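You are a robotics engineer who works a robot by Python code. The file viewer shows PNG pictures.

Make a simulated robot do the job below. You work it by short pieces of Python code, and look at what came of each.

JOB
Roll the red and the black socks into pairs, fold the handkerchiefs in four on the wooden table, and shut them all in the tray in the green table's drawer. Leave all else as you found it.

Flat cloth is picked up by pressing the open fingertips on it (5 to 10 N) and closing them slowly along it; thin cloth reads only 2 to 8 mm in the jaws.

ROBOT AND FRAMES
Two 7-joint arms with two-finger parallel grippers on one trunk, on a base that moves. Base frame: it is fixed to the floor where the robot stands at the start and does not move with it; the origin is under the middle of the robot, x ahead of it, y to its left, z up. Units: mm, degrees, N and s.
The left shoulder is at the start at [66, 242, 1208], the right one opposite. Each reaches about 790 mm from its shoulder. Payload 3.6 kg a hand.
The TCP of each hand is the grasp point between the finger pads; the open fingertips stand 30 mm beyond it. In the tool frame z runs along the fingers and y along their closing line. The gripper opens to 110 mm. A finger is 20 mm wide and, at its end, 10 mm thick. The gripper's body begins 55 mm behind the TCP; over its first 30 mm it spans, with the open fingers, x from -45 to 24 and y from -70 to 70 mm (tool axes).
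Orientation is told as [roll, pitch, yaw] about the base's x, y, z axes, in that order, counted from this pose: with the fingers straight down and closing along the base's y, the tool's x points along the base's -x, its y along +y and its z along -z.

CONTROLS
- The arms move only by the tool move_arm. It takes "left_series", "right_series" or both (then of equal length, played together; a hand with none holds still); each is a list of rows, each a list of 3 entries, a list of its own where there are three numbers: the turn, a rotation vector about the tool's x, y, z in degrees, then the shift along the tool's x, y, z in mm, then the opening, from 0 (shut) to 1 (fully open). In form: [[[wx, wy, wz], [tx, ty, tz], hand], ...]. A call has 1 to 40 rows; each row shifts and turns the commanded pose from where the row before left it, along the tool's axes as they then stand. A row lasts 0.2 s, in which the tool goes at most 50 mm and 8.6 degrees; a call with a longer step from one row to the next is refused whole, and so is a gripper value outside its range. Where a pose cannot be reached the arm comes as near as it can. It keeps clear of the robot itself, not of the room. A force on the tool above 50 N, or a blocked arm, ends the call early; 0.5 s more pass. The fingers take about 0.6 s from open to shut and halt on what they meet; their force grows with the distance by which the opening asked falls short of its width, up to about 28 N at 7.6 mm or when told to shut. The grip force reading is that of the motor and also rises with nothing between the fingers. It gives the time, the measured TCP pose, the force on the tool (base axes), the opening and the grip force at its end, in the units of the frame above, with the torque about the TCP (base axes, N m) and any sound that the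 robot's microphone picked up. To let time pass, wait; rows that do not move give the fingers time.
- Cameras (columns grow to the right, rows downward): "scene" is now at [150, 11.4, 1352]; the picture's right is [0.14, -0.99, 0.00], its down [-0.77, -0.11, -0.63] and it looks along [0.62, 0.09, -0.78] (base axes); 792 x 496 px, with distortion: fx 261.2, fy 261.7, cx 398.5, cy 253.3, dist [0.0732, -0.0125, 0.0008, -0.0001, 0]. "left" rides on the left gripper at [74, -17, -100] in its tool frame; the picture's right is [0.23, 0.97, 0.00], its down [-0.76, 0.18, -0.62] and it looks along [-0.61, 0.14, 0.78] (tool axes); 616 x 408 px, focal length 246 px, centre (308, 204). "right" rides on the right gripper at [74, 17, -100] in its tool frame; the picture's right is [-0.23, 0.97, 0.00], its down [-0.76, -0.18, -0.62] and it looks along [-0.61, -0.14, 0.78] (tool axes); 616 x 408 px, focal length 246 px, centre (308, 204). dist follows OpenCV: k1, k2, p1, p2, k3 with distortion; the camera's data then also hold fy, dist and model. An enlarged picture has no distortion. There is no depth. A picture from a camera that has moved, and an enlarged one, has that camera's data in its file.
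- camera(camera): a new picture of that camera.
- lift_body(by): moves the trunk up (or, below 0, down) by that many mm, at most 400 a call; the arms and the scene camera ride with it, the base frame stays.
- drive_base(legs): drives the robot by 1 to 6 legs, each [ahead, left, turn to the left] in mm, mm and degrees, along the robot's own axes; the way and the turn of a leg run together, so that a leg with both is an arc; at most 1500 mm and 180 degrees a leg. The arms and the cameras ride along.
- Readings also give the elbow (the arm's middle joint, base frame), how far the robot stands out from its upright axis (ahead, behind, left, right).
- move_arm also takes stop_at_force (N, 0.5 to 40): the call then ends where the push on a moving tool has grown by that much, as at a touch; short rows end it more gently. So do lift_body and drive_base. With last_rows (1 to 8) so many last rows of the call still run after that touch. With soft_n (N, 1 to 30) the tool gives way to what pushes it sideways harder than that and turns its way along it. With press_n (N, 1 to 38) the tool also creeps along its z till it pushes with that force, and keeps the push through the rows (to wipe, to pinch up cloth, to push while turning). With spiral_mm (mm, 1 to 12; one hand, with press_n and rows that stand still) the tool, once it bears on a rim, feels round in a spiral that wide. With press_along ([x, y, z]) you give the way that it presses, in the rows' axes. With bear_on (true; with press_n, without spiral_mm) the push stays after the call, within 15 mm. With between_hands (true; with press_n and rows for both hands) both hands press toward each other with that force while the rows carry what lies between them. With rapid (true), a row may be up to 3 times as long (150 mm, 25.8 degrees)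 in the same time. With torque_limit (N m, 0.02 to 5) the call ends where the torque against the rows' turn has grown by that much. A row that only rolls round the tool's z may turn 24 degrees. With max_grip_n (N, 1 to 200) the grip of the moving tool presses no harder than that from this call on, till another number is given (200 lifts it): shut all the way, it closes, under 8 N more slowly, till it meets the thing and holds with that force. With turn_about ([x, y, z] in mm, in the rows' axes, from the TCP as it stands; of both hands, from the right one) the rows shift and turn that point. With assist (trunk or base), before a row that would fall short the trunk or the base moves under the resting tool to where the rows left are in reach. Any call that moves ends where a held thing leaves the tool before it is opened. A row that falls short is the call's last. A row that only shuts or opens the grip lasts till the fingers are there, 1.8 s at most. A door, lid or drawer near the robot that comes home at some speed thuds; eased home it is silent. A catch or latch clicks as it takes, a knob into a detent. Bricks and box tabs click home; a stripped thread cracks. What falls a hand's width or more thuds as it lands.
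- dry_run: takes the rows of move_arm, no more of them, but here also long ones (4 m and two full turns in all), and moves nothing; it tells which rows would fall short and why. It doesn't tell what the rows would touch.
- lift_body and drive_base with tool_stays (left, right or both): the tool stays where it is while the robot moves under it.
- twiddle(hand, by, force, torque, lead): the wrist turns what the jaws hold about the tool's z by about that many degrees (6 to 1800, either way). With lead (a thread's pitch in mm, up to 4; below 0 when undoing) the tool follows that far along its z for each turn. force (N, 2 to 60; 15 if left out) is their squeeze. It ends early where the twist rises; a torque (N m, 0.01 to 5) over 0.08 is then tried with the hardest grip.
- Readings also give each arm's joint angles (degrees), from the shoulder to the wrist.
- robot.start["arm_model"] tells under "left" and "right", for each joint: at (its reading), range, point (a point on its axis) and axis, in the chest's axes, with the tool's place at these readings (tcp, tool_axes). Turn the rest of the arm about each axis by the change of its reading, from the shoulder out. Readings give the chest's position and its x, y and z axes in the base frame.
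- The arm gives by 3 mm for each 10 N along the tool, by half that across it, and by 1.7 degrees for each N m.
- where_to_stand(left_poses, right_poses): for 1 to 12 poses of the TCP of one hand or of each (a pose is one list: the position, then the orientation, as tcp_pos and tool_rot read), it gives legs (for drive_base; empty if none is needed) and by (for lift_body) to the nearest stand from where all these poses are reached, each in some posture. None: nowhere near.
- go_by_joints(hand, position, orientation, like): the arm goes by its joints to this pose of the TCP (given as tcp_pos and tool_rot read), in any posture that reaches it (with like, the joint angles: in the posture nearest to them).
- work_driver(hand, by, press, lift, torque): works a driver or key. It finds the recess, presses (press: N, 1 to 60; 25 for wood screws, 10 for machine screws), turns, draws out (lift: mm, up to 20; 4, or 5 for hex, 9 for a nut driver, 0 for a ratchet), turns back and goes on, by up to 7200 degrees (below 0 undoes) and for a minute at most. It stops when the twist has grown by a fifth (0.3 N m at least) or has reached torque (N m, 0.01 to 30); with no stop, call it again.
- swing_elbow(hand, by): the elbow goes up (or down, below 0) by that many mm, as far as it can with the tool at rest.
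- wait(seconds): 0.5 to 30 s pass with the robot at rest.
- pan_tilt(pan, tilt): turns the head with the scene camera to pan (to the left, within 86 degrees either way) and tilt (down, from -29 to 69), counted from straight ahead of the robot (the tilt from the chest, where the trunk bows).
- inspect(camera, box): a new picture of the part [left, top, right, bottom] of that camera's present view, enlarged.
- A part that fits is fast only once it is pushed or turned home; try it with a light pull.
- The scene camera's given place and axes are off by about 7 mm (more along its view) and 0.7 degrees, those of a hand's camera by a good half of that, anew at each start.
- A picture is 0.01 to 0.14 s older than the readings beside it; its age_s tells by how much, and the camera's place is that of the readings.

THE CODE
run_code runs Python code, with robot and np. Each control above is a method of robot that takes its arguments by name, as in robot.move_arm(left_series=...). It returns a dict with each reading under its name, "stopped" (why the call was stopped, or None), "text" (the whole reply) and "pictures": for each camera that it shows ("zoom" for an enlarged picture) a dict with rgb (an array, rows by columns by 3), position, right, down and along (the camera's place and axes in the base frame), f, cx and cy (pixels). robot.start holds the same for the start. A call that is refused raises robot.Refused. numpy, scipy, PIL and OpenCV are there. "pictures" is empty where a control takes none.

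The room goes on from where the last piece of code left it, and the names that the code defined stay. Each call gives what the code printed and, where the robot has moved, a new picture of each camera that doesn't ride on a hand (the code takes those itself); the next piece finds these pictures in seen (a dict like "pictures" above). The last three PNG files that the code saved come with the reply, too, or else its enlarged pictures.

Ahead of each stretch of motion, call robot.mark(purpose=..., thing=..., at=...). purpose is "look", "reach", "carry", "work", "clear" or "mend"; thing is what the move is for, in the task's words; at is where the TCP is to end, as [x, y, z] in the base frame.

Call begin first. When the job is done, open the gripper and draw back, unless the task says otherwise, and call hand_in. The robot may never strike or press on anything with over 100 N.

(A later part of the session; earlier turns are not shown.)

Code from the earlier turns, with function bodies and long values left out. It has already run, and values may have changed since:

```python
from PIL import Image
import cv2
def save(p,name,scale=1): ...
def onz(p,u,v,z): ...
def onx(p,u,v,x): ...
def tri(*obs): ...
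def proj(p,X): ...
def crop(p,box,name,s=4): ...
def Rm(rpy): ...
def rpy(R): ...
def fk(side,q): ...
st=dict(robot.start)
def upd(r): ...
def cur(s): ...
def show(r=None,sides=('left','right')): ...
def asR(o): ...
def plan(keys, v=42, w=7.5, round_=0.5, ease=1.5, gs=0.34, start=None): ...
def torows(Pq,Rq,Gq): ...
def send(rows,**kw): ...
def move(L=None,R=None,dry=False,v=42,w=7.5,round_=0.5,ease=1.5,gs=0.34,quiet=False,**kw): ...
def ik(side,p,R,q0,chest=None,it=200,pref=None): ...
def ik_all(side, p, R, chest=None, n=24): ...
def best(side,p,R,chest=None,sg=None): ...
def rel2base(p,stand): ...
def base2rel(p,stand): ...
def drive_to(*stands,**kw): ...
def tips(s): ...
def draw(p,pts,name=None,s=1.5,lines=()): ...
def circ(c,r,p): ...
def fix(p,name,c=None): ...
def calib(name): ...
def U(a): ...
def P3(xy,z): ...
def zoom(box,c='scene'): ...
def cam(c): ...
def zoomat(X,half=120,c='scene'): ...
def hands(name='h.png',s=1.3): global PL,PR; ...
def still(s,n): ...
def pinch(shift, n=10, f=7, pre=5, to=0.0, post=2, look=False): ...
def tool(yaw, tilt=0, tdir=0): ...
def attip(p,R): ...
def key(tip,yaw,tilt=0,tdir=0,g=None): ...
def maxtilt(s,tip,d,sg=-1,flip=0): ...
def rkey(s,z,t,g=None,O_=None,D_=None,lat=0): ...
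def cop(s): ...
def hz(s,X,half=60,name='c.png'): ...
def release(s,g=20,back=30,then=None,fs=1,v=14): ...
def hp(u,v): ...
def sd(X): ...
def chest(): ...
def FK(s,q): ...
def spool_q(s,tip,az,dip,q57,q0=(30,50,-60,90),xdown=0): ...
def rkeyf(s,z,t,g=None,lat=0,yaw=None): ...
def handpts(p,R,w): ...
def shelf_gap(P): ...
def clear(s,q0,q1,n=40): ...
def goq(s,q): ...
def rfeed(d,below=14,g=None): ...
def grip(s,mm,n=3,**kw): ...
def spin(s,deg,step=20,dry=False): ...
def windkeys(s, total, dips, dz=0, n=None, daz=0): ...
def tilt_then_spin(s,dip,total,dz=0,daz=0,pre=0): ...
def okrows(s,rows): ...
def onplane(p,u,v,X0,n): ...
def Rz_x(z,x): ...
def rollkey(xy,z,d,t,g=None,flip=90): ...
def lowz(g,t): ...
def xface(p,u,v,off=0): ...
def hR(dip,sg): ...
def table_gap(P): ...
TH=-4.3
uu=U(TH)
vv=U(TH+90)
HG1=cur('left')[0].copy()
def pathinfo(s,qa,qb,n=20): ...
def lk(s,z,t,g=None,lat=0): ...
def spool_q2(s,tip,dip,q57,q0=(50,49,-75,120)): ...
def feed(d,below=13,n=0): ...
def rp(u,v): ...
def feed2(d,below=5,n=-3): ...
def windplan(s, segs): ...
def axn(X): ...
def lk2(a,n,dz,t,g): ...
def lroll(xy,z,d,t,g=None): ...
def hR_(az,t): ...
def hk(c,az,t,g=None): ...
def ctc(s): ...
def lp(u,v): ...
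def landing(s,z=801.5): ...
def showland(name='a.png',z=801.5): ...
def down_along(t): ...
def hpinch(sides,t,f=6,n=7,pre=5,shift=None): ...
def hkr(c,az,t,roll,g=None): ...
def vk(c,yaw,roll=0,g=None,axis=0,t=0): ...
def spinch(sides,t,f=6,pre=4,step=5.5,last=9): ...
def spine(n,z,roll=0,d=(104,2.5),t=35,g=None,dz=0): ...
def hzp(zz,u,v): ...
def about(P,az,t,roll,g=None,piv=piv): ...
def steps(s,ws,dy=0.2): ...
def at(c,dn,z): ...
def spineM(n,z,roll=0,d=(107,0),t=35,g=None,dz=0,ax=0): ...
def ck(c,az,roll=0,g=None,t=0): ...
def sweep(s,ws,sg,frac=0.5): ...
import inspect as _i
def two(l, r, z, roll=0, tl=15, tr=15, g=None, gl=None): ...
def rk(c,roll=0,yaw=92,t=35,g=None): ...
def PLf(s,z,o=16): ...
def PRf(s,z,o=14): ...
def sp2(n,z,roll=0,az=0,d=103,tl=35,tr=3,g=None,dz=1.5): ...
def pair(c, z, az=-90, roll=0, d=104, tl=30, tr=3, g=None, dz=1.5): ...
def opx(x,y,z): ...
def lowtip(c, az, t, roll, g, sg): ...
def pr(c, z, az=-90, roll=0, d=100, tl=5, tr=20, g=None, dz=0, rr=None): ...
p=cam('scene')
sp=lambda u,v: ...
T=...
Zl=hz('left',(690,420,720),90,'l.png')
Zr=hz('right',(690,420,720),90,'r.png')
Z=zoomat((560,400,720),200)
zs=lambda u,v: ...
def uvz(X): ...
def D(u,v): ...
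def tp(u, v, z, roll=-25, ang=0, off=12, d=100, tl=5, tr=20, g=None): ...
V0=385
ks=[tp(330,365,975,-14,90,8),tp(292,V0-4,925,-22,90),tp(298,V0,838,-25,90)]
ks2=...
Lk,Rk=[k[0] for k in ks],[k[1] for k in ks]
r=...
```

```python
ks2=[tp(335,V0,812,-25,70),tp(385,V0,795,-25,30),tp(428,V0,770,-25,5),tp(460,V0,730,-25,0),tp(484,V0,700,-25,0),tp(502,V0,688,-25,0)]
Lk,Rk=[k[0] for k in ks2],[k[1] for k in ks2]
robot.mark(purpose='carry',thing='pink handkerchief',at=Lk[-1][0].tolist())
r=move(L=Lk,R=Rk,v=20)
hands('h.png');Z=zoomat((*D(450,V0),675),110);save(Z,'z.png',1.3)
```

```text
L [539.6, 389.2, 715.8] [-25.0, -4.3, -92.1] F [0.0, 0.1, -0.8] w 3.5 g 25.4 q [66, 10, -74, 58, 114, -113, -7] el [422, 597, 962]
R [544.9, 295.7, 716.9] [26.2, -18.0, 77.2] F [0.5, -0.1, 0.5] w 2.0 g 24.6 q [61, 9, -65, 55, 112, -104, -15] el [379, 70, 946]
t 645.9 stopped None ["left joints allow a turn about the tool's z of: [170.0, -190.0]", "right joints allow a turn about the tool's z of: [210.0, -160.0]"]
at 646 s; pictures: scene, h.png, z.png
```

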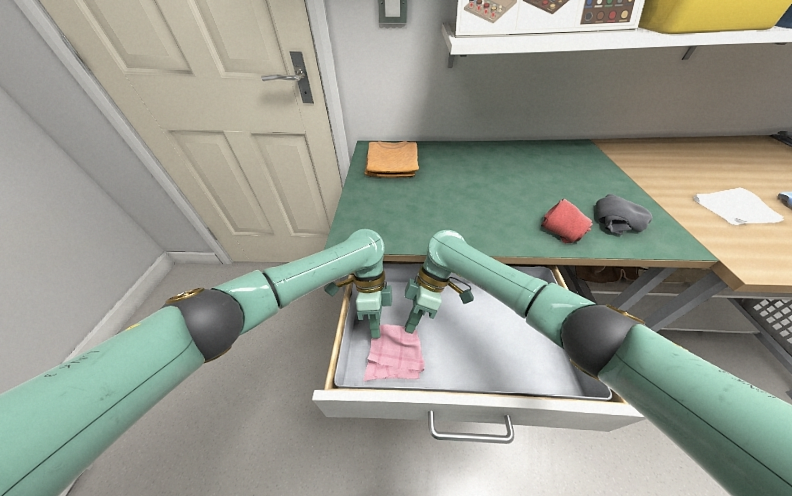

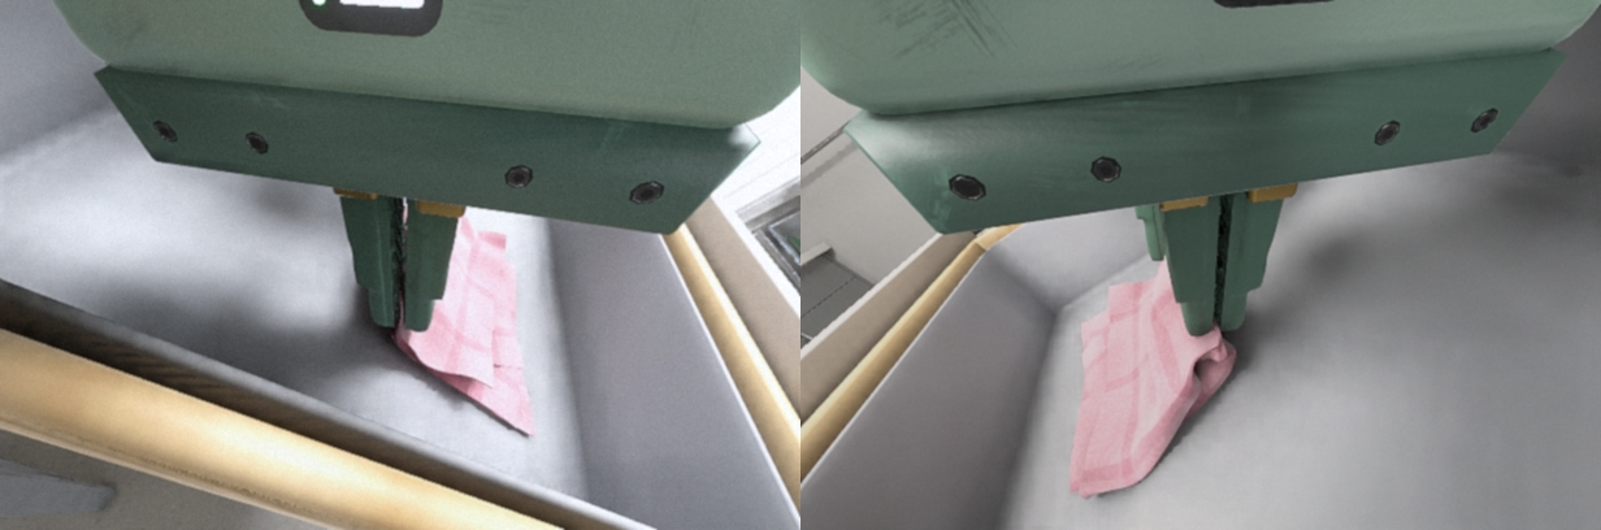

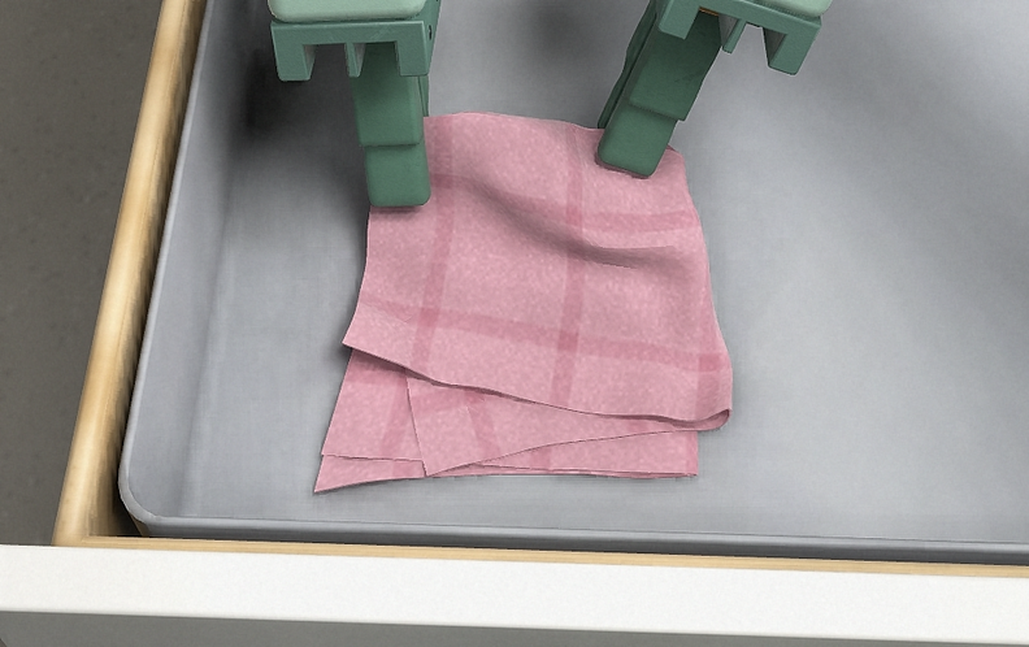

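```python
zs=lambda u,v:(Z,u/1.3,v/1.3)
for k,v in {'L4':(lp(533,436),zs(315,491)),'L1':(lp(492,387),zs(343,343),rp(1109,285)),'L3':(zs(322,455),rp(1082,321)),'lower tube':(zs(697,474),rp(1071,490)),'L2':(zs(426,476),lp(524,368))}.items():
    X,e=tri(*v);print(k,uvz(X),e)
print(uvz(ctc('left')),uvz(ctc('right')))
for s in('left','right'):
    pp,RR=cur(s);print(s,np.array([uvz(x) for x in handpts(pp,RR,3)]).round())
```

```text
L4 [400.8 447.  664.2] [1.0, 1.0]
L1 [442.1 440.8 680.5] [1.9, 0.8, 1.8]
L3 [408.7 444.6 664.8] [3.3, 3.3]
lower tube [410.4 323.6 658.1] [0.1, 0.1]
L2 [406.  411.2 665.4] [1.0, 1.0]
[495.9 436.  687.9] [507.9 336.5 688.2]
left [[484. 416. 695.]
 [509. 416. 684.]
 [484. 436. 694.]
 [508. 436. 682.]
 [468. 388. 799.]
 [487. 392. 840.]
 [599. 389. 738.]
 [618. 392. 779.]
 [466. 457. 794.]
 [485. 461. 835.]
 [596. 457. 733.]
 [615. 461. 774.]
 [516. 532. 814.]
 [579. 532. 784.]]
right [[523. 355. 689.]
 [498. 355. 700.]
 [520. 336. 682.]
 [496. 336. 694.]
 [615. 360. 748.]
 [632. 344. 786.]
 [484. 359. 808.]
 [502. 344. 846.]
 [605. 295. 726.]
 [623. 279. 765.]
 [474. 294. 787.]
 [492. 279. 825.]
 [579. 212. 758.]
 [516. 212. 788.]]
at 646 s; pictures: none, as the robot has not moved
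```

```python
k=tp(503,V0,673,-24,0)
robot.mark(purpose='carry',thing='pink handkerchief',at=k[0][0].tolist())
r=move(L=[k[0]],R=[k[1]],v=6,stop_at_force=2.5)
print(uvz(ctc('left')),uvz(ctc('right')))
robot.mark(purpose='clear',thing='pink handkerchief',at=[*D(500,440),750])
r=send({'left':[[[0,0,0],[0,-3.5,0],10/110],[[0,0,0],[0,-4,0],18/110],[[0,0,0],[0,-3,0],26/110],[[0,0,0],[0,0,0],26/110]],
        'right':[[[0,0,0],[0,3.5,0],10/110],[[0,0,0],[0,4,0],18/110],[[0,0,0],[0,3,0],26/110],[[0,0,0],[0,0,0],26/110]]})
k1=tp(506,V0,698,-22,0,12,104,g=28);k2=tp(500,V0,728,-10,0,4,116,tl=8,tr=22,g=28)
r=move(L=[k1[0],k2[0]],R=[k1[1],k2[1]],v=16)
Zl=hz('left',(*D(460,430),670),70,'l.png');Zr=hz('right',(*D(470,340),670),70,'r.png')
def orthoD(p,z,ur,vr,s=4,grid=20,name='o.png'):
    us=np.arange(ur[1],ur[0],-1/s);vs=np.arange(vr[1],vr[0],-1/s);V,Uu=np.meshgrid(vs,us)
    P=Uu[...,None]*uu+V[...,None]*vv+np.array([0,0,z]);uv=proj(p,P).astype(np.float32)
    im=cv2.remap(np.ascontiguousarray(p['rgb']),uv[...,0],uv[...,1],cv2.INTER_CUBIC);ov=im.copy()
    gu=range(int(np.ceil(ur[0]/grid))*grid,int(ur[1])+1,grid);gv=range(int(np.ceil(vr[0]/grid))*grid,int(vr[1])+1,grid)
    for x in gu: r_=int(round((ur[1]-x)*s));cv2.line(ov,(0,r_),(im.shape[1],r_),(255,255,0),1)
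    for y in gv: c_=int(round((vr[1]-y)*s));cv2.line(ov,(c_,0),(c_,im.shape[0]),(255,255,0),1)
    im=cv2.addWeighted(ov,0.3,im,0.7,0)
    for x in gu: cv2.putText(im,str(x),(2,int(round((ur[1]-x)*s))-2),0,0.4,(0,0,255),1,cv2.LINE_AA)
    for y in gv: cv2.putText(im,str(y),(int(round((vr[1]-y)*s))+2,12),0,0.4,(0,0,255),1,cv2.LINE_AA)
    Image.fromarray(im).save(name)
Z=zoomat((*D(460,V0),670),110);orthoD(Z,667,(370,560),(290,480))
```

```text
L [540.2, 388.0, 701.5] [-24.3, -4.7, -92.1] F [-0.1, -0.1, -0.6] w 3.5 g 25.9 q [64, 9, -74, 55, 111, -111, -10] el [418, 592, 956]
R [545.4, 293.4, 701.6] [25.5, -18.6, 77.4] F [0.7, -0.1, 0.5] w 2.0 g 24.3 q [60, 8, -64, 53, 110, -101, -19] el [376, 74, 941]
t 647.5 stopped None ["left joints allow a turn about the tool's z of: [160.0, -190.0]", "right joints allow a turn about the tool's z of: [200.0, -150.0]"]
[497.  434.7 673.4] [509.  334.5 672.7]
L [534.4, 397.6, 759.5] [-9.7, -7.8, -93.1] F [0.2, -0.1, -0.7] w 26.5 g 0.1 q [65, 22, -73, 86, 103, -106, 2] el [413, 666, 966]
R [530.4, 286.4, 758.8] [10.6, -21.5, 81.7] F [0.5, -0.1, 0.2] w 29.0 g 0.1 q [58, 21, -65, 86, 99, -96, -5] el [355, 4, 940]
t 650.1 stopped None ["left joints allow a turn about the tool's z of: [170.0, -170.0]", "right joints allow a turn about the tool's z of: [180.0, -160.0]"]
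at 650 s; pictures: scene, l.png, r.png, o.png
```

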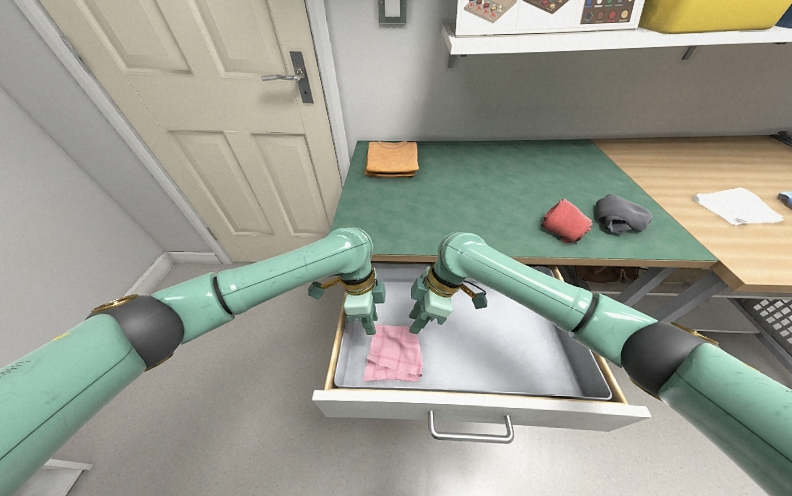

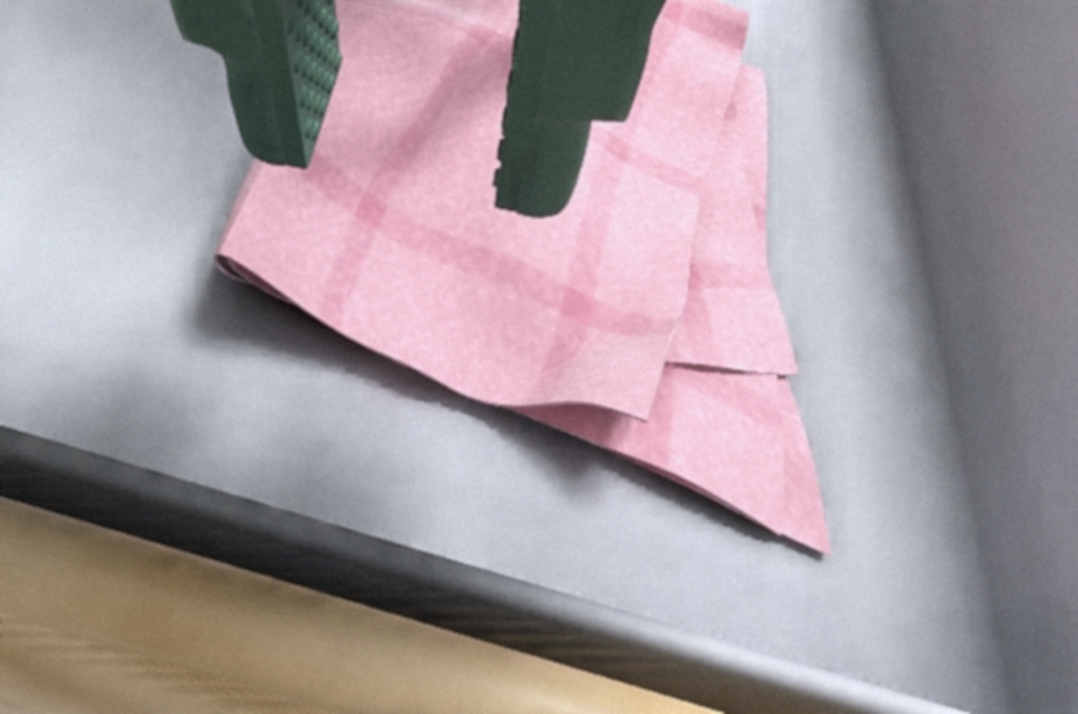

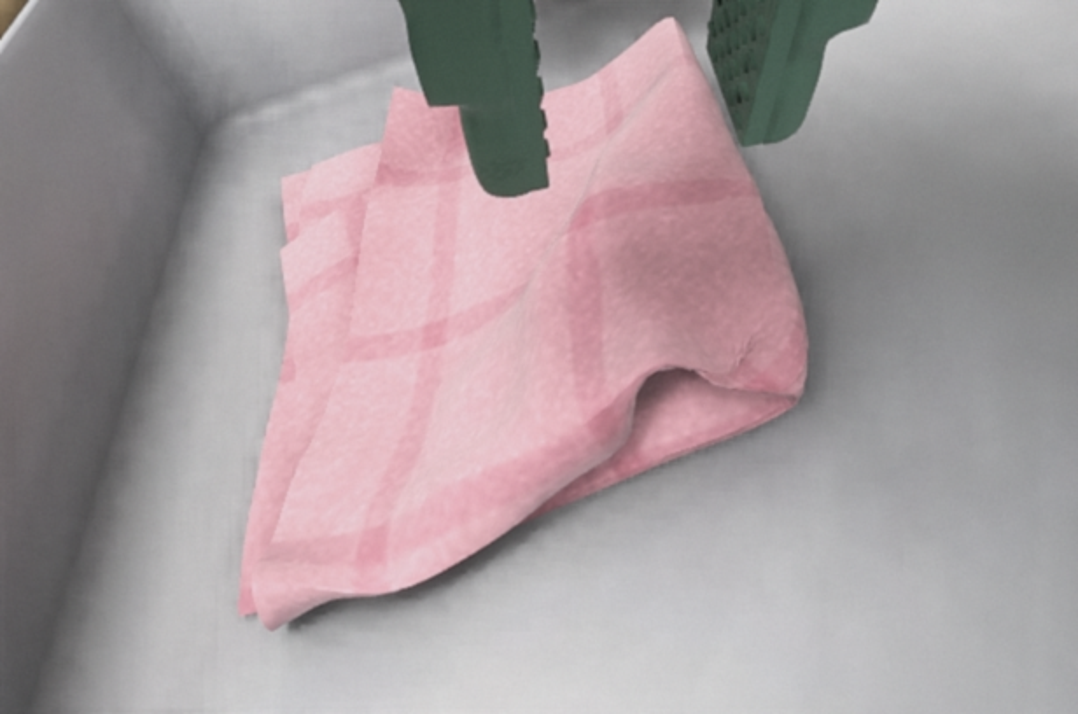

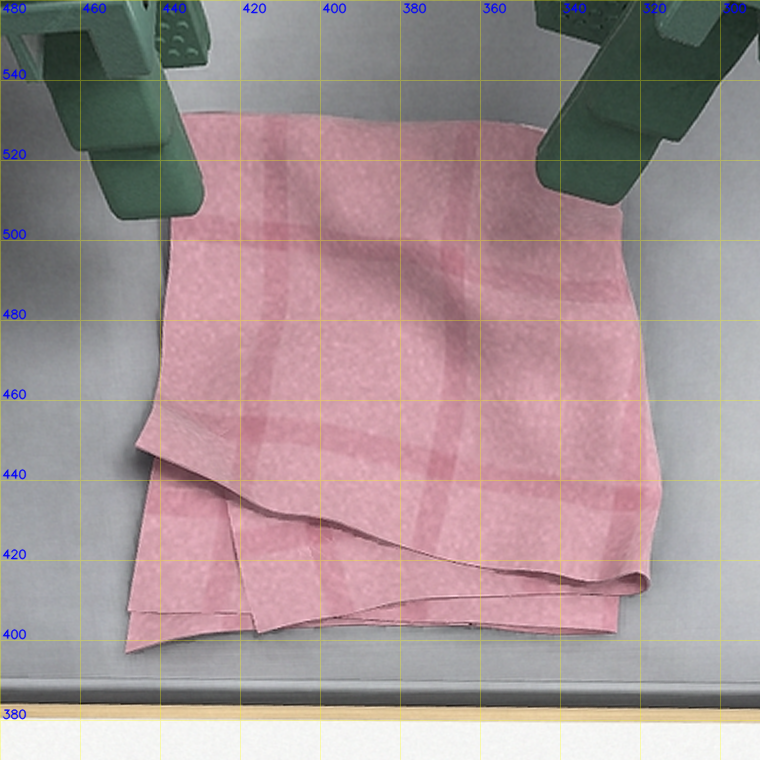

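```python
az=-90+TH+4
KL=[vk((*D(470,430),722),az,0,50,t=4),vk((*D(446,423),700),az,0,57,t=1),vk((*D(446,423),674),az,0,57,t=1)]
KR=[hkr((*D(490,300),745),90+TH,24,5,28),hkr((*D(478,285),748),90+TH,26,0,28),hkr((*D(470,280),745),90+TH,26,0,28)]
print(np.array([uvz(x) for x in handpts(KL[-1][0],KL[-1][1],57)]).round())
r=move(L=KL,R=KR,dry=True,v=16)
if 'every row' in r['text']:
    robot.mark(purpose='mend',thing='pink handkerchief',at=KL[-1][0].tolist())
    r=move(L=KL,R=KR,v=16)
    Zl=hz('left',(*D(455,425),668),65,'l.png');hands('h.png')
```

```text
[[406. 410. 674.]
 [487. 416. 674.]
 [405. 430. 674.]
 [486. 436. 674.]
 [377. 375. 760.]
 [377. 375. 805.]
 [521. 385. 760.]
 [521. 385. 805.]
 [372. 443. 759.]
 [372. 444. 804.]
 [516. 453. 759.]
 [516. 454. 804.]
 [404. 518. 802.]
 [474. 522. 802.]]
8 rows: every row is in reach
L [476.4, 389.2, 704.7] [-0.2, -1.1, -90.4] F [-0.1, 0.1, -0.3] w 55.5 g 0.2 q [57, 22, -80, 97, 82, -103, 18] el [386, 665, 931]
R [490.1, 239.3, 776.0] [0.0, -26.0, 85.8] F [0.5, 0.0, 0.5] w 29.0 g 0.0 q [50, 36, -61, 108, 90, -87, -6] el [301, -68, 936]
t 652.1 stopped None ["left joints allow a turn about the tool's z of: [190.0, -180.0]", "right joints allow a turn about the tool's z of: [170.0, -160.0]"]
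at 652 s; pictures: scene, l.png, h.png
```

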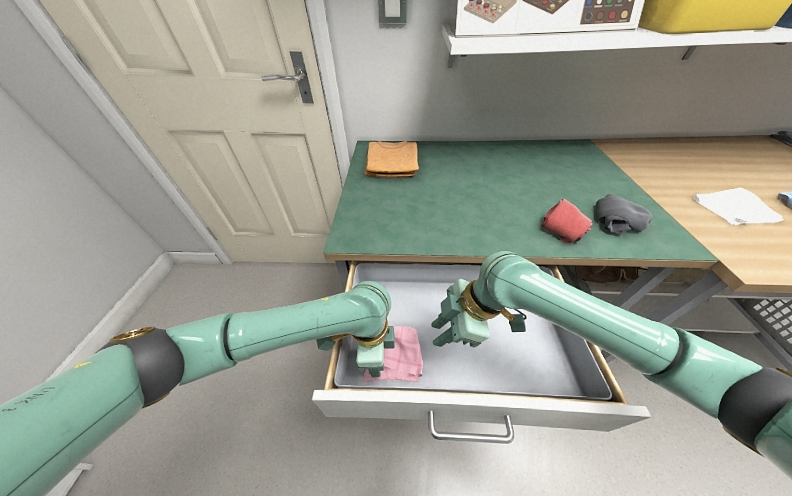

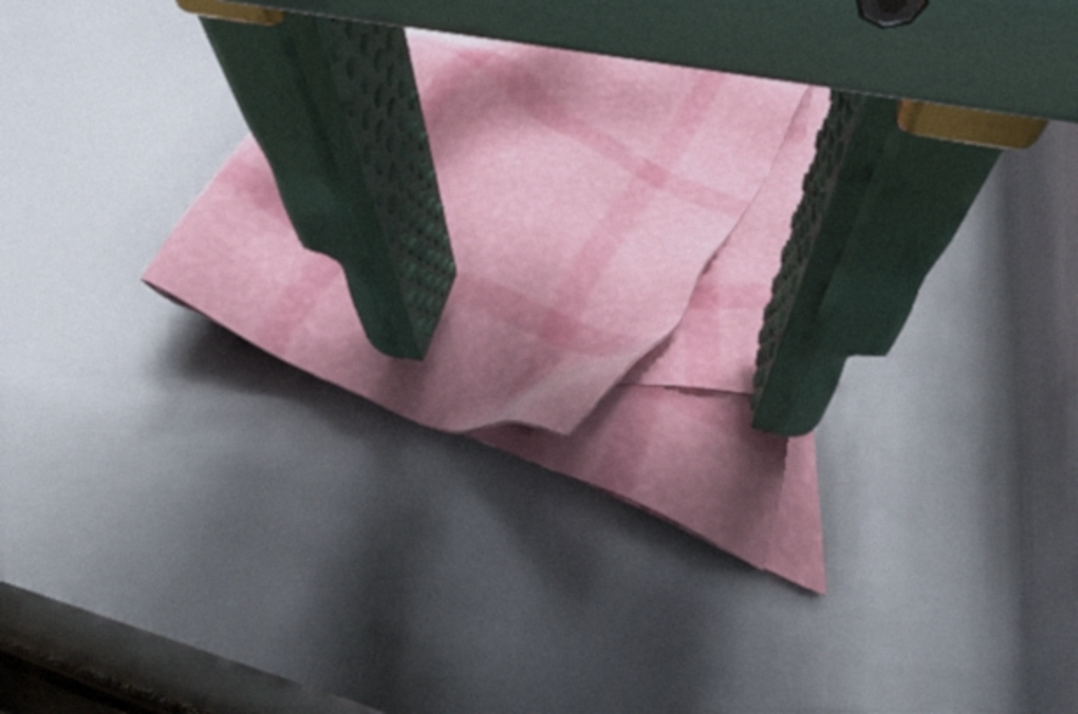

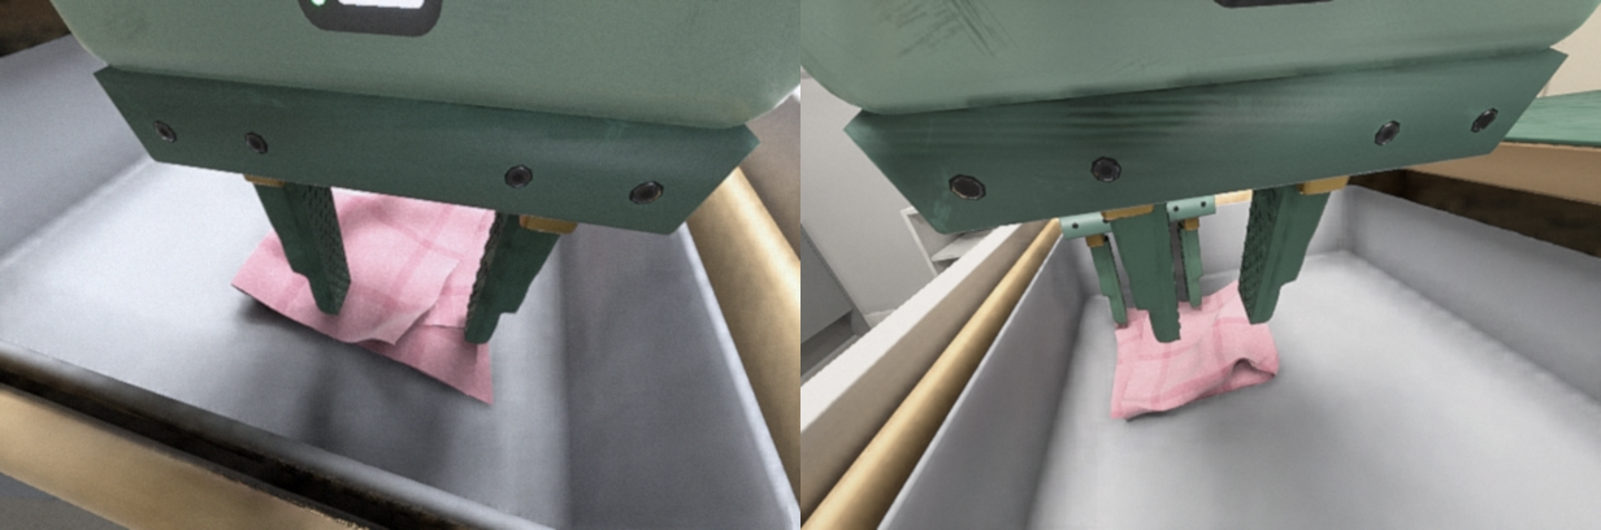

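```python
robot.mark(purpose='mend',thing='pink handkerchief',at=[*D(456,423),696])
r=send({'left':[[[0,0,0],[0,0,4],57/110]]+still('left',4)},press_n=4);show(r,('left',));print(uvz(ctc('left')))
rows=[[[0,0,0],[0,1.8,0],w/110] for w in(52,47,42,37,32,27)]+[[[0,0,0],[0,0,0],27/110]]
r=send({'left':rows},press_n=4);show(r,('left',));print(uvz(ctc('left')))
Zl=hz('left',(*D(465,425),668),70,'l.png');Zr=hz('right',(*D(465,390),668),75,'r.png')
```

```text
L [476.4, 388.1, 693.9] [-0.1, -1.2, -90.4] F [-0.3, 0.6, 2.5] w 55.2 g 0.0 q [56, 22, -81, 95, 80, -102, 16] el [383, 663, 927]
t 653.5 stopped None ["left joints allow a turn about the tool's z of: [190.0, -160.0]"]
[445.3 432.1 663.7]
L [486.6, 388.1, 694.0] [-0.4, -1.2, -90.6] F [-1.2, 0.1, 4.1] w 25.5 g 0.1 q [57, 21, -80, 93, 80, -101, 14] el [386, 659, 929]
t 655.1 stopped None ["left joints allow a turn about the tool's z of: [180.0, -160.0]"]
[455.3 432.8 663.8]
at 655 s; pictures: scene, l.png, r.png
```

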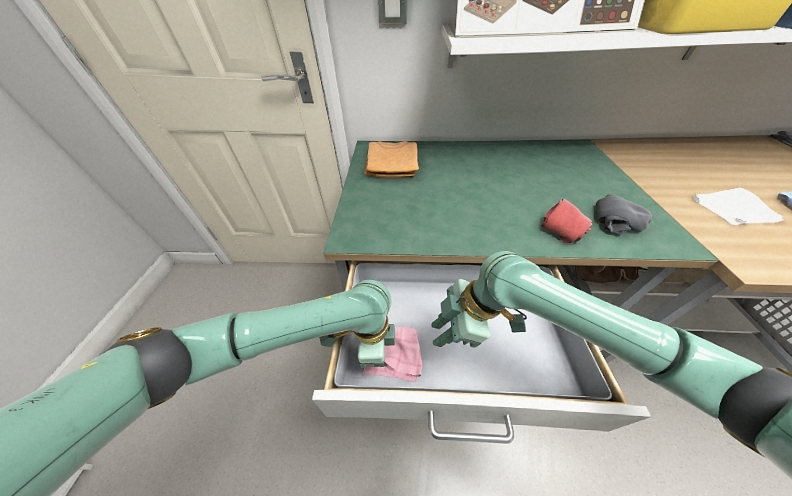

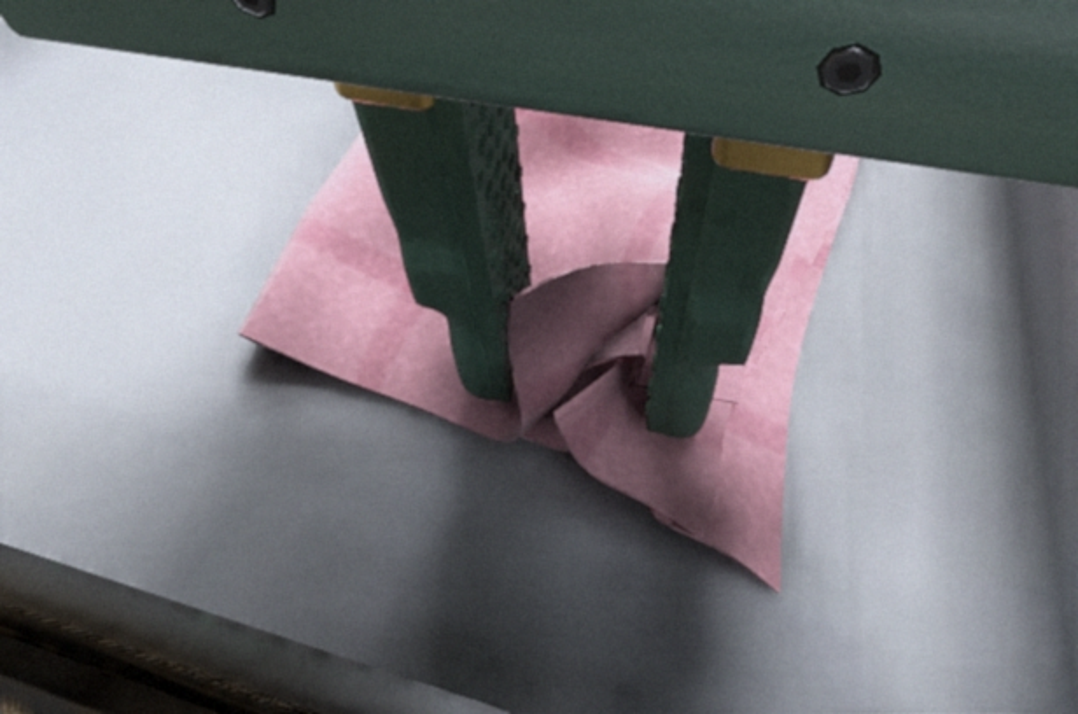

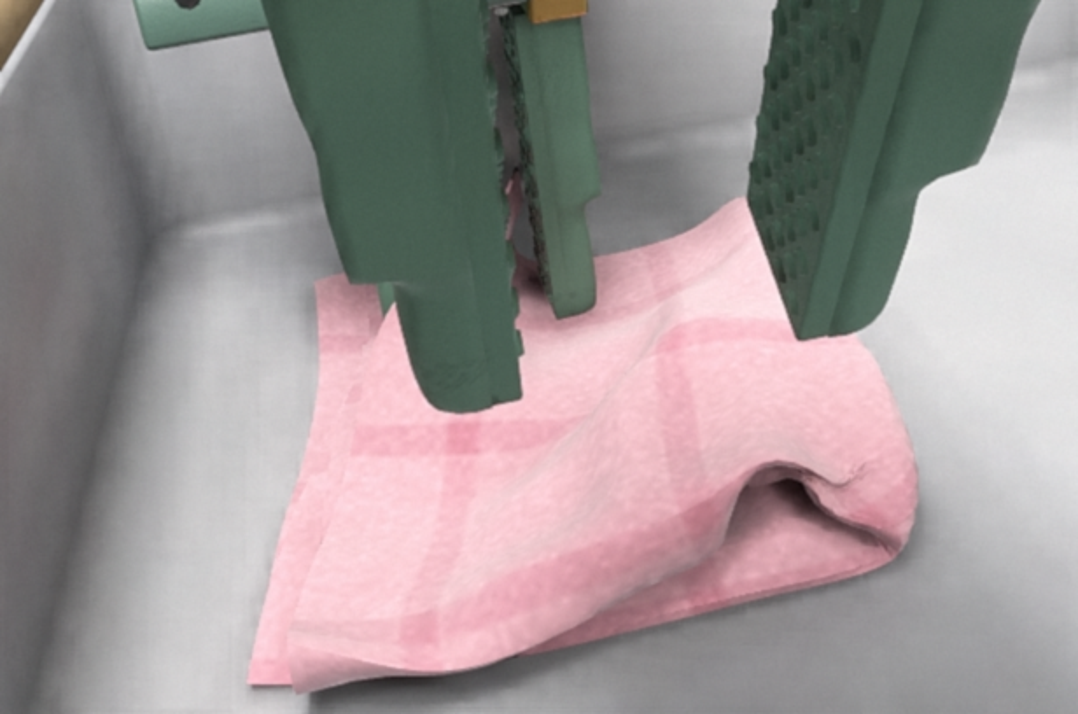

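```python
rows=[[[0,0,0],[0,-1.4,0],w/110] for w in(32,37,42,47,52,57,60)]+[[[0,0,0],[0,0,0],60/110]]
r=send({'left':rows},press_n=4);show(r,('left',));print(uvz(ctc('left')))
KL=[vk((*D(446,424),684),az,0,60,t=1),vk((*D(452,436),706),az,0,40,t=4)]
r=move(L=KL,v=14)
Zl=hz('left',(*D(455,425),668),70,'l.png');Zr=hz('right',(*D(455,390),668),75,'r.png')
Z=zoomat((*D(460,V0),670),110);orthoD(Z,666,(370,560),(290,480))
```

```text
L [478.1, 388.5, 693.8] [0.0, -1.2, -90.4] F [0.7, 0.2, 3.3] w 60.2 g 0.4 q [56, 22, -80, 95, 80, -101, 16] el [383, 662, 927]
t 656.9 stopped None ["left joints allow a turn about the tool's z of: [190.0, -160.0]"]
[447.  432.6 663.6]
L [482.9, 403.1, 733.4] [-0.1, -3.8, -90.4] F [-0.1, 0.0, -0.4] w 40.5 g 0.1 q [59, 27, -78, 102, 85, -104, 18] el [388, 689, 945]
t 658.4 stopped None ["left joints allow a turn about the tool's z of: [190.0, -150.0]"]
at 658 s; pictures: scene, l.png, r.png, o.png
```

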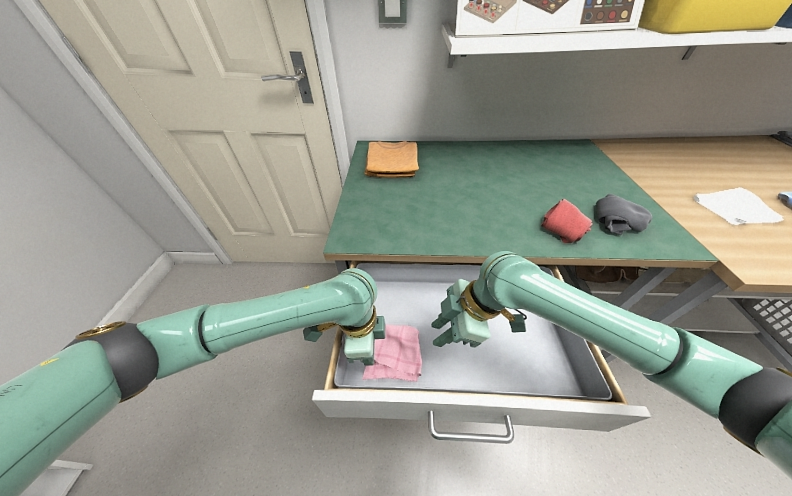

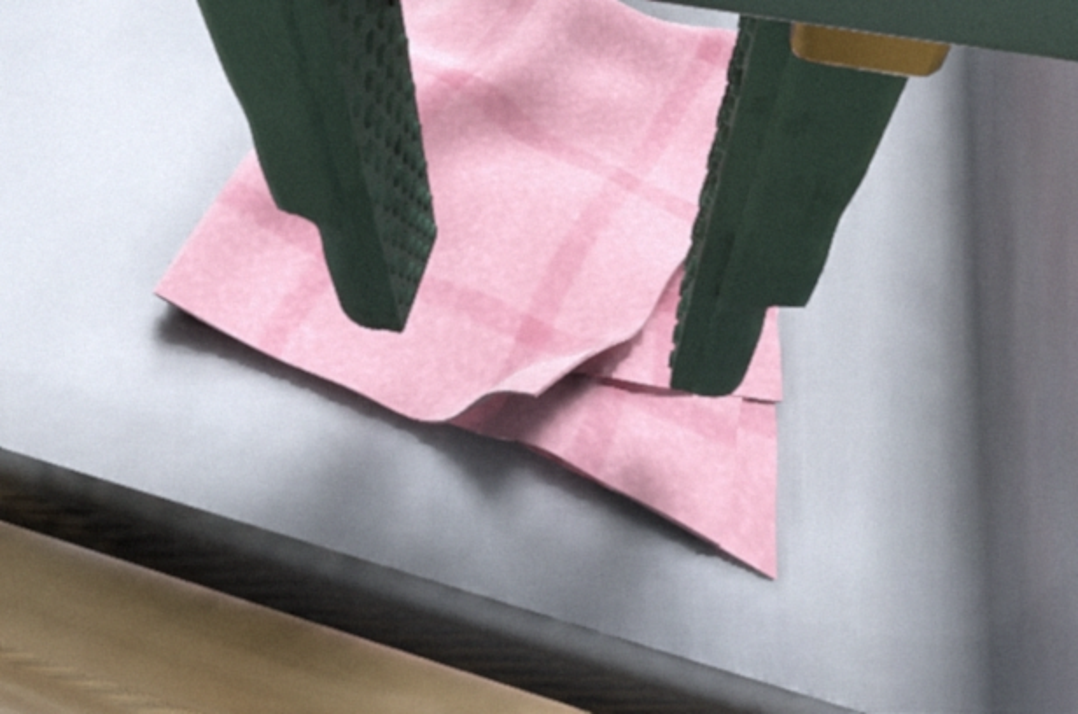

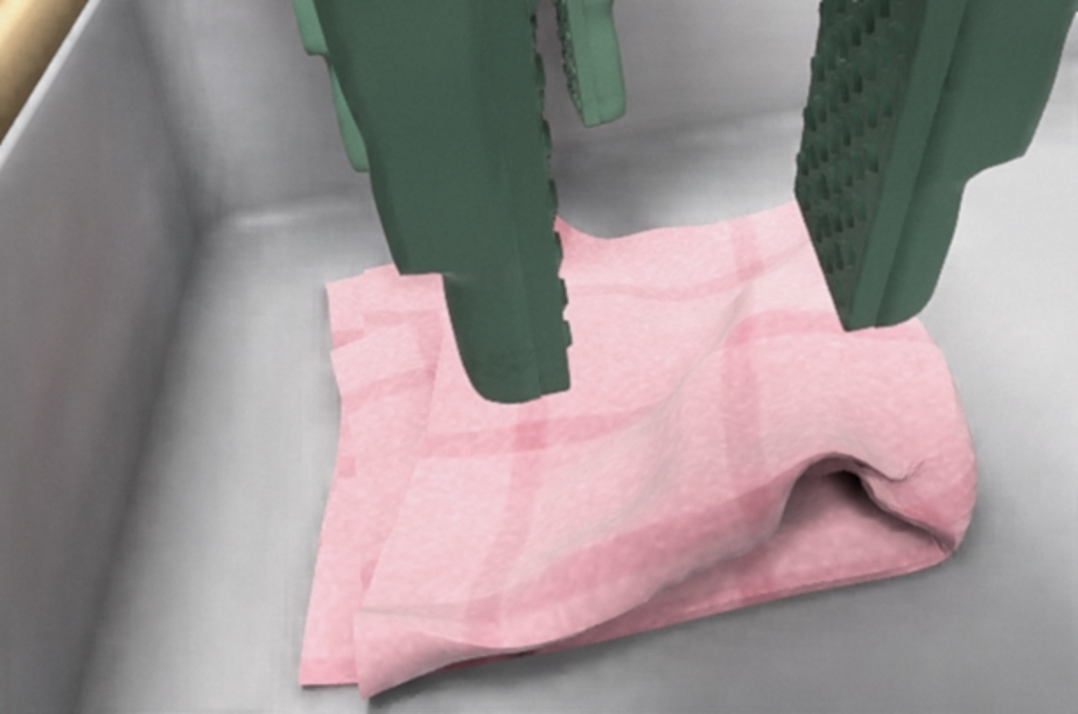

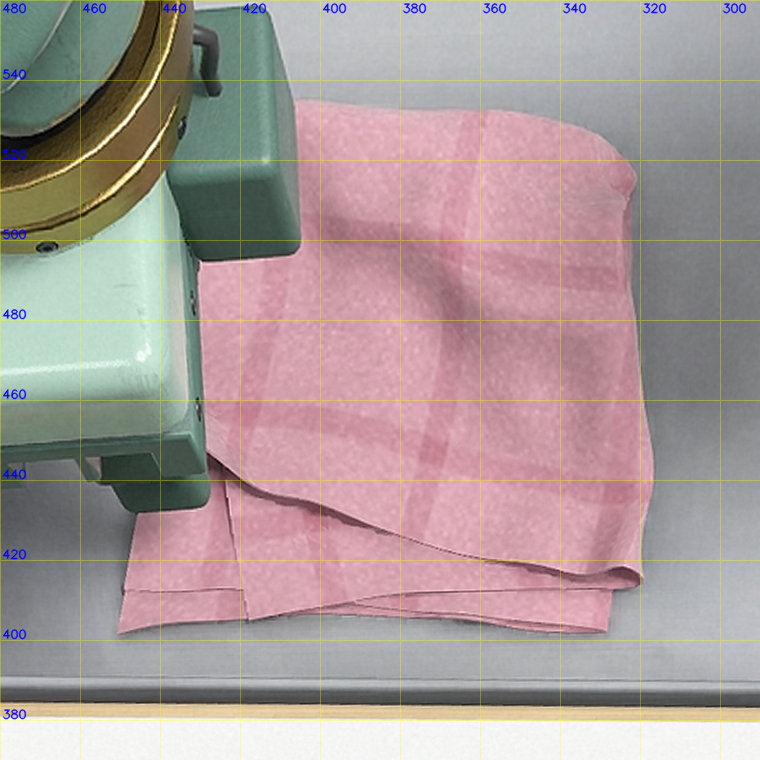

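```python
Zl_a=Zl
for nm,u,v,z in[('base1',435,422,667),('base2',640,335,668),('tip680',535,395,680),('tip688',535,395,688),('L2',780,402,665),('L4',775,578,664),('spine',156,293,672)]: print(nm,uvz(onz(*hzp(Zl,u,v),z)))
azr=90+TH+40
KR=[hkr((*D(440,345),715),90+TH+22,36,0,8),hkr((*D(416,386),686),azr,43,0,0),hkr((*D(414,388),668),azr,44,0,0)]
KL=[vk((*D(452,438),704),-100+TH,0,34,t=4),vk((*D(452,440),700),-108+TH,0,32,t=4),vk((*D(452,440),696),-110+TH,0,32,t=4)]
print(np.array([uvz(x) for x in handpts(KR[-1][0],KR[-1][1],0)]).round())
r=move(L=KL,R=KR,dry=True,v=20)
```

```text
base1 [469.3 443.8 667. ]
base2 [436.7 414.5 668. ]
tip680 [451.2 439.9 680. ]
tip688 [450.  444.2 688. ]
L2 [407.8 419.3 665. ]
L4 [404.7 452.5 664. ]
spine [531.5 436.1 672. ]
[[414. 407. 682.]
 [396. 391. 682.]
 [423. 396. 668.]
 [405. 380. 668.]
 [482. 419. 767.]
 [502. 395. 800.]
 [371. 327. 767.]
 [392. 303. 800.]
 [514. 381. 719.]
 [534. 357. 752.]
 [403. 289. 719.]
 [423. 265. 752.]
 [538. 294. 702.]
 [484. 250. 702.]]
9 rows: every row is in reach
at 658 s; pictures: scene
```

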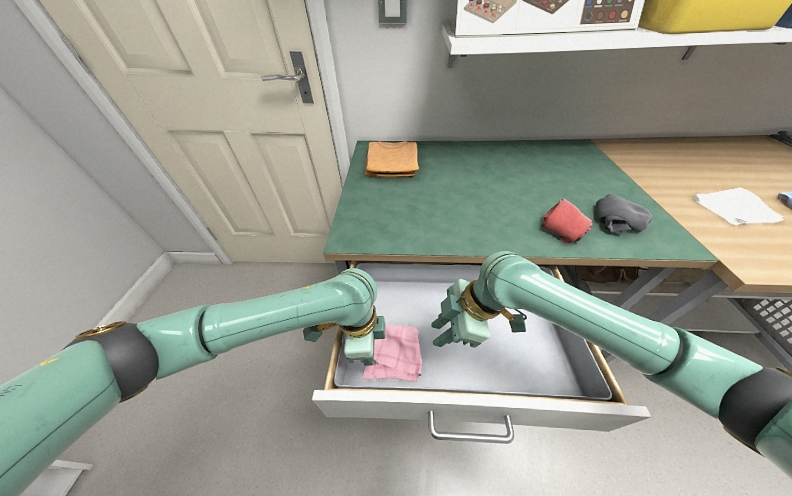

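```python
azl=-130+TH
KL=[vk((*D(454,438),698),azl,0,32,t=2),vk((*D(454,437),670),azl,0,32,t=1)]
r=move(L=KL,dry=True,v=16)
if 'every row' in r['text']:
    robot.mark(purpose='mend',thing='pink handkerchief',at=KL[-1][0].tolist())
    r=move(L=KL,v=[16,12],round_=0.3)
    Zl=hz('left',(*D(452,437),674),35,'l0.png');Zr=hz('right',(*D(452,437),674),45,'r.png')
```

```text
10 rows: every row is in reach
L [485.7, 402.9, 700.1] [0.2, -1.4, -134.3] F [0.0, 0.0, -0.6] w 31.5 g 0.0 q [58, 24, -81, 96, 82, -100, -29] el [388, 674, 938]
t 660.6 stopped None ["left joints allow a turn about the tool's z of: [140.0, -200.0]"]
at 661 s; pictures: scene, l0.png, r.png
```

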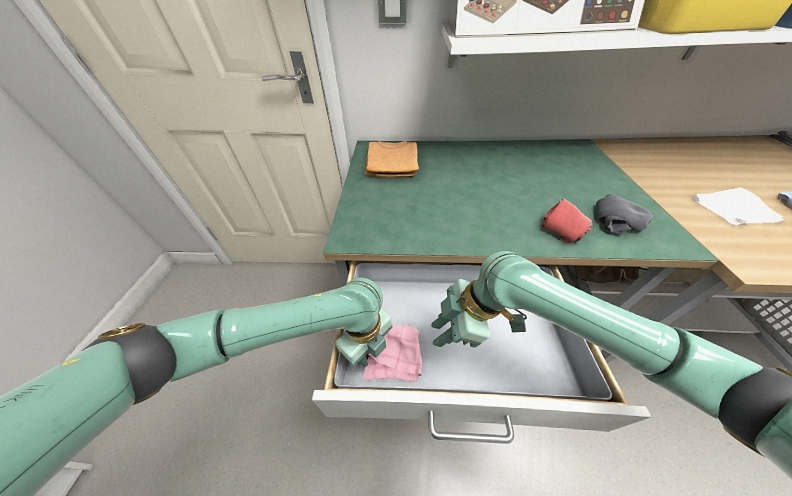

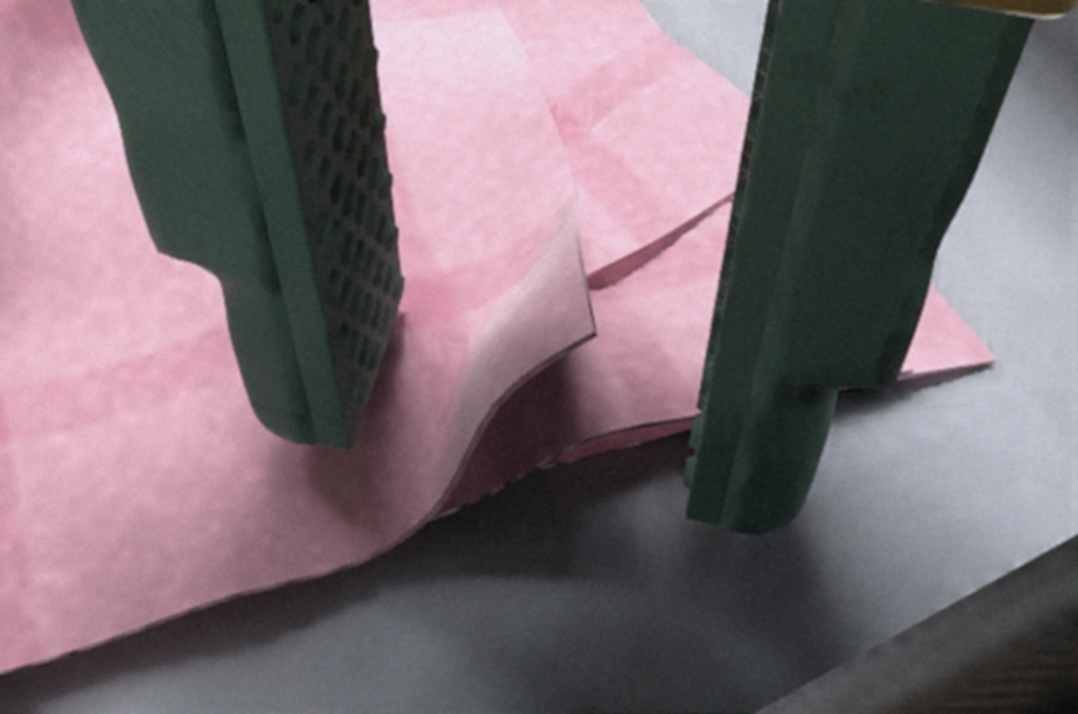

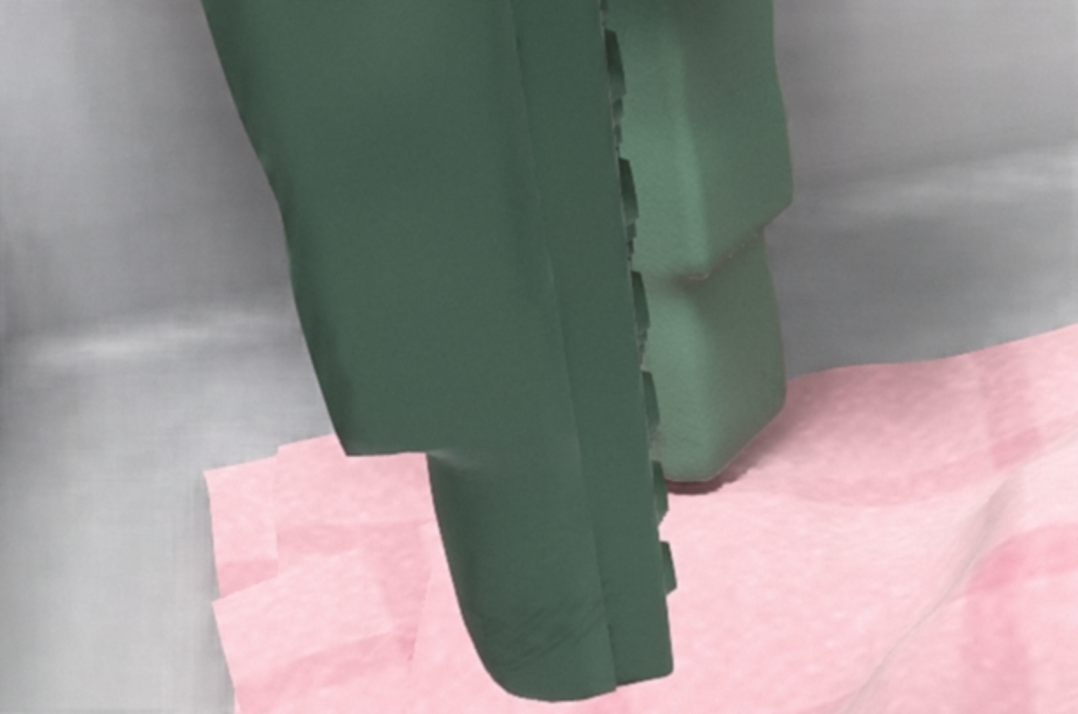

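```python
r=send({'left':[[[0,0,0],[0,0.2,-0.0],20/110],[[0,0,0],[0,0.2,0],10/110],[[0,0,0],[0,0,0],0],[[0,0,0],[0,0,0],0],[[0,0,0],[0,0,0],0]]});show(r,('left',))
azr=90+TH+36
KL=[vk((*D(452,440),674),-115+TH,0,t=2),vk((*D(451,441),678),-98+TH,0,t=3),vk((*D(450,441),678),-94+TH,0,t=3)]
KR=[hkr((*D(440,340),715),90+TH+20,36,0,8),hkr((*D(418,376),686),azr,43,0,0),hkr((*D(417,378),667),azr,44,0,0)]
print(np.array([uvz(x) for x in handpts(KR[-1][0],KR[-1][1],0)]).round()[[8,10,12,13]])
r=move(L=KL,R=KR,dry=True,v=20)
if 'every row' in r['text'] and st['left_width']>0.4:
    r=move(L=KL,R=KR,v=[24,20,12],round_=0.4)
    Zl=hz('left',(*D(455,425),668),65,'l.png');Zr=hz('right',(*D(440,390),668),55,'r.png')
```

```text
L [486.3, 402.2, 699.8] [0.1, -1.5, -134.3] F [-0.1, -0.1, -0.7] w 2.0 g 2.7 q [58, 24, -81, 95, 83, -100, -30] el [389, 673, 938]
t 671.6 stopped None ["left joints allow a turn about the tool's z of: [140.0, -200.0]"]
[[516. 364. 718.]
 [399. 280. 718.]
 [534. 276. 702.]
 [478. 235. 702.]]
9 rows: every row is in reach
L [482.0, 407.1, 707.7] [0.0, -2.7, -98.1] F [0.0, 0.0, -0.7] w 2.0 g 2.3 q [57, 26, -79, 99, 82, -101, 7] el [382, 685, 935]
R [452.3, 334.4, 695.9] [0.0, -43.8, 121.6] F [0.3, -0.4, 0.7] w 0.0 g 22.5 q [46, 17, -62, 77, 108, -89, -58] el [314, 29, 892]
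t 673.7 stopped None ["left joints allow a turn about the tool's z of: [180.0, -170.0]", "right joints allow a turn about the tool's z of: [270.0, -120.0]"]
at 674 s; pictures: scene, l.png, r.png
```

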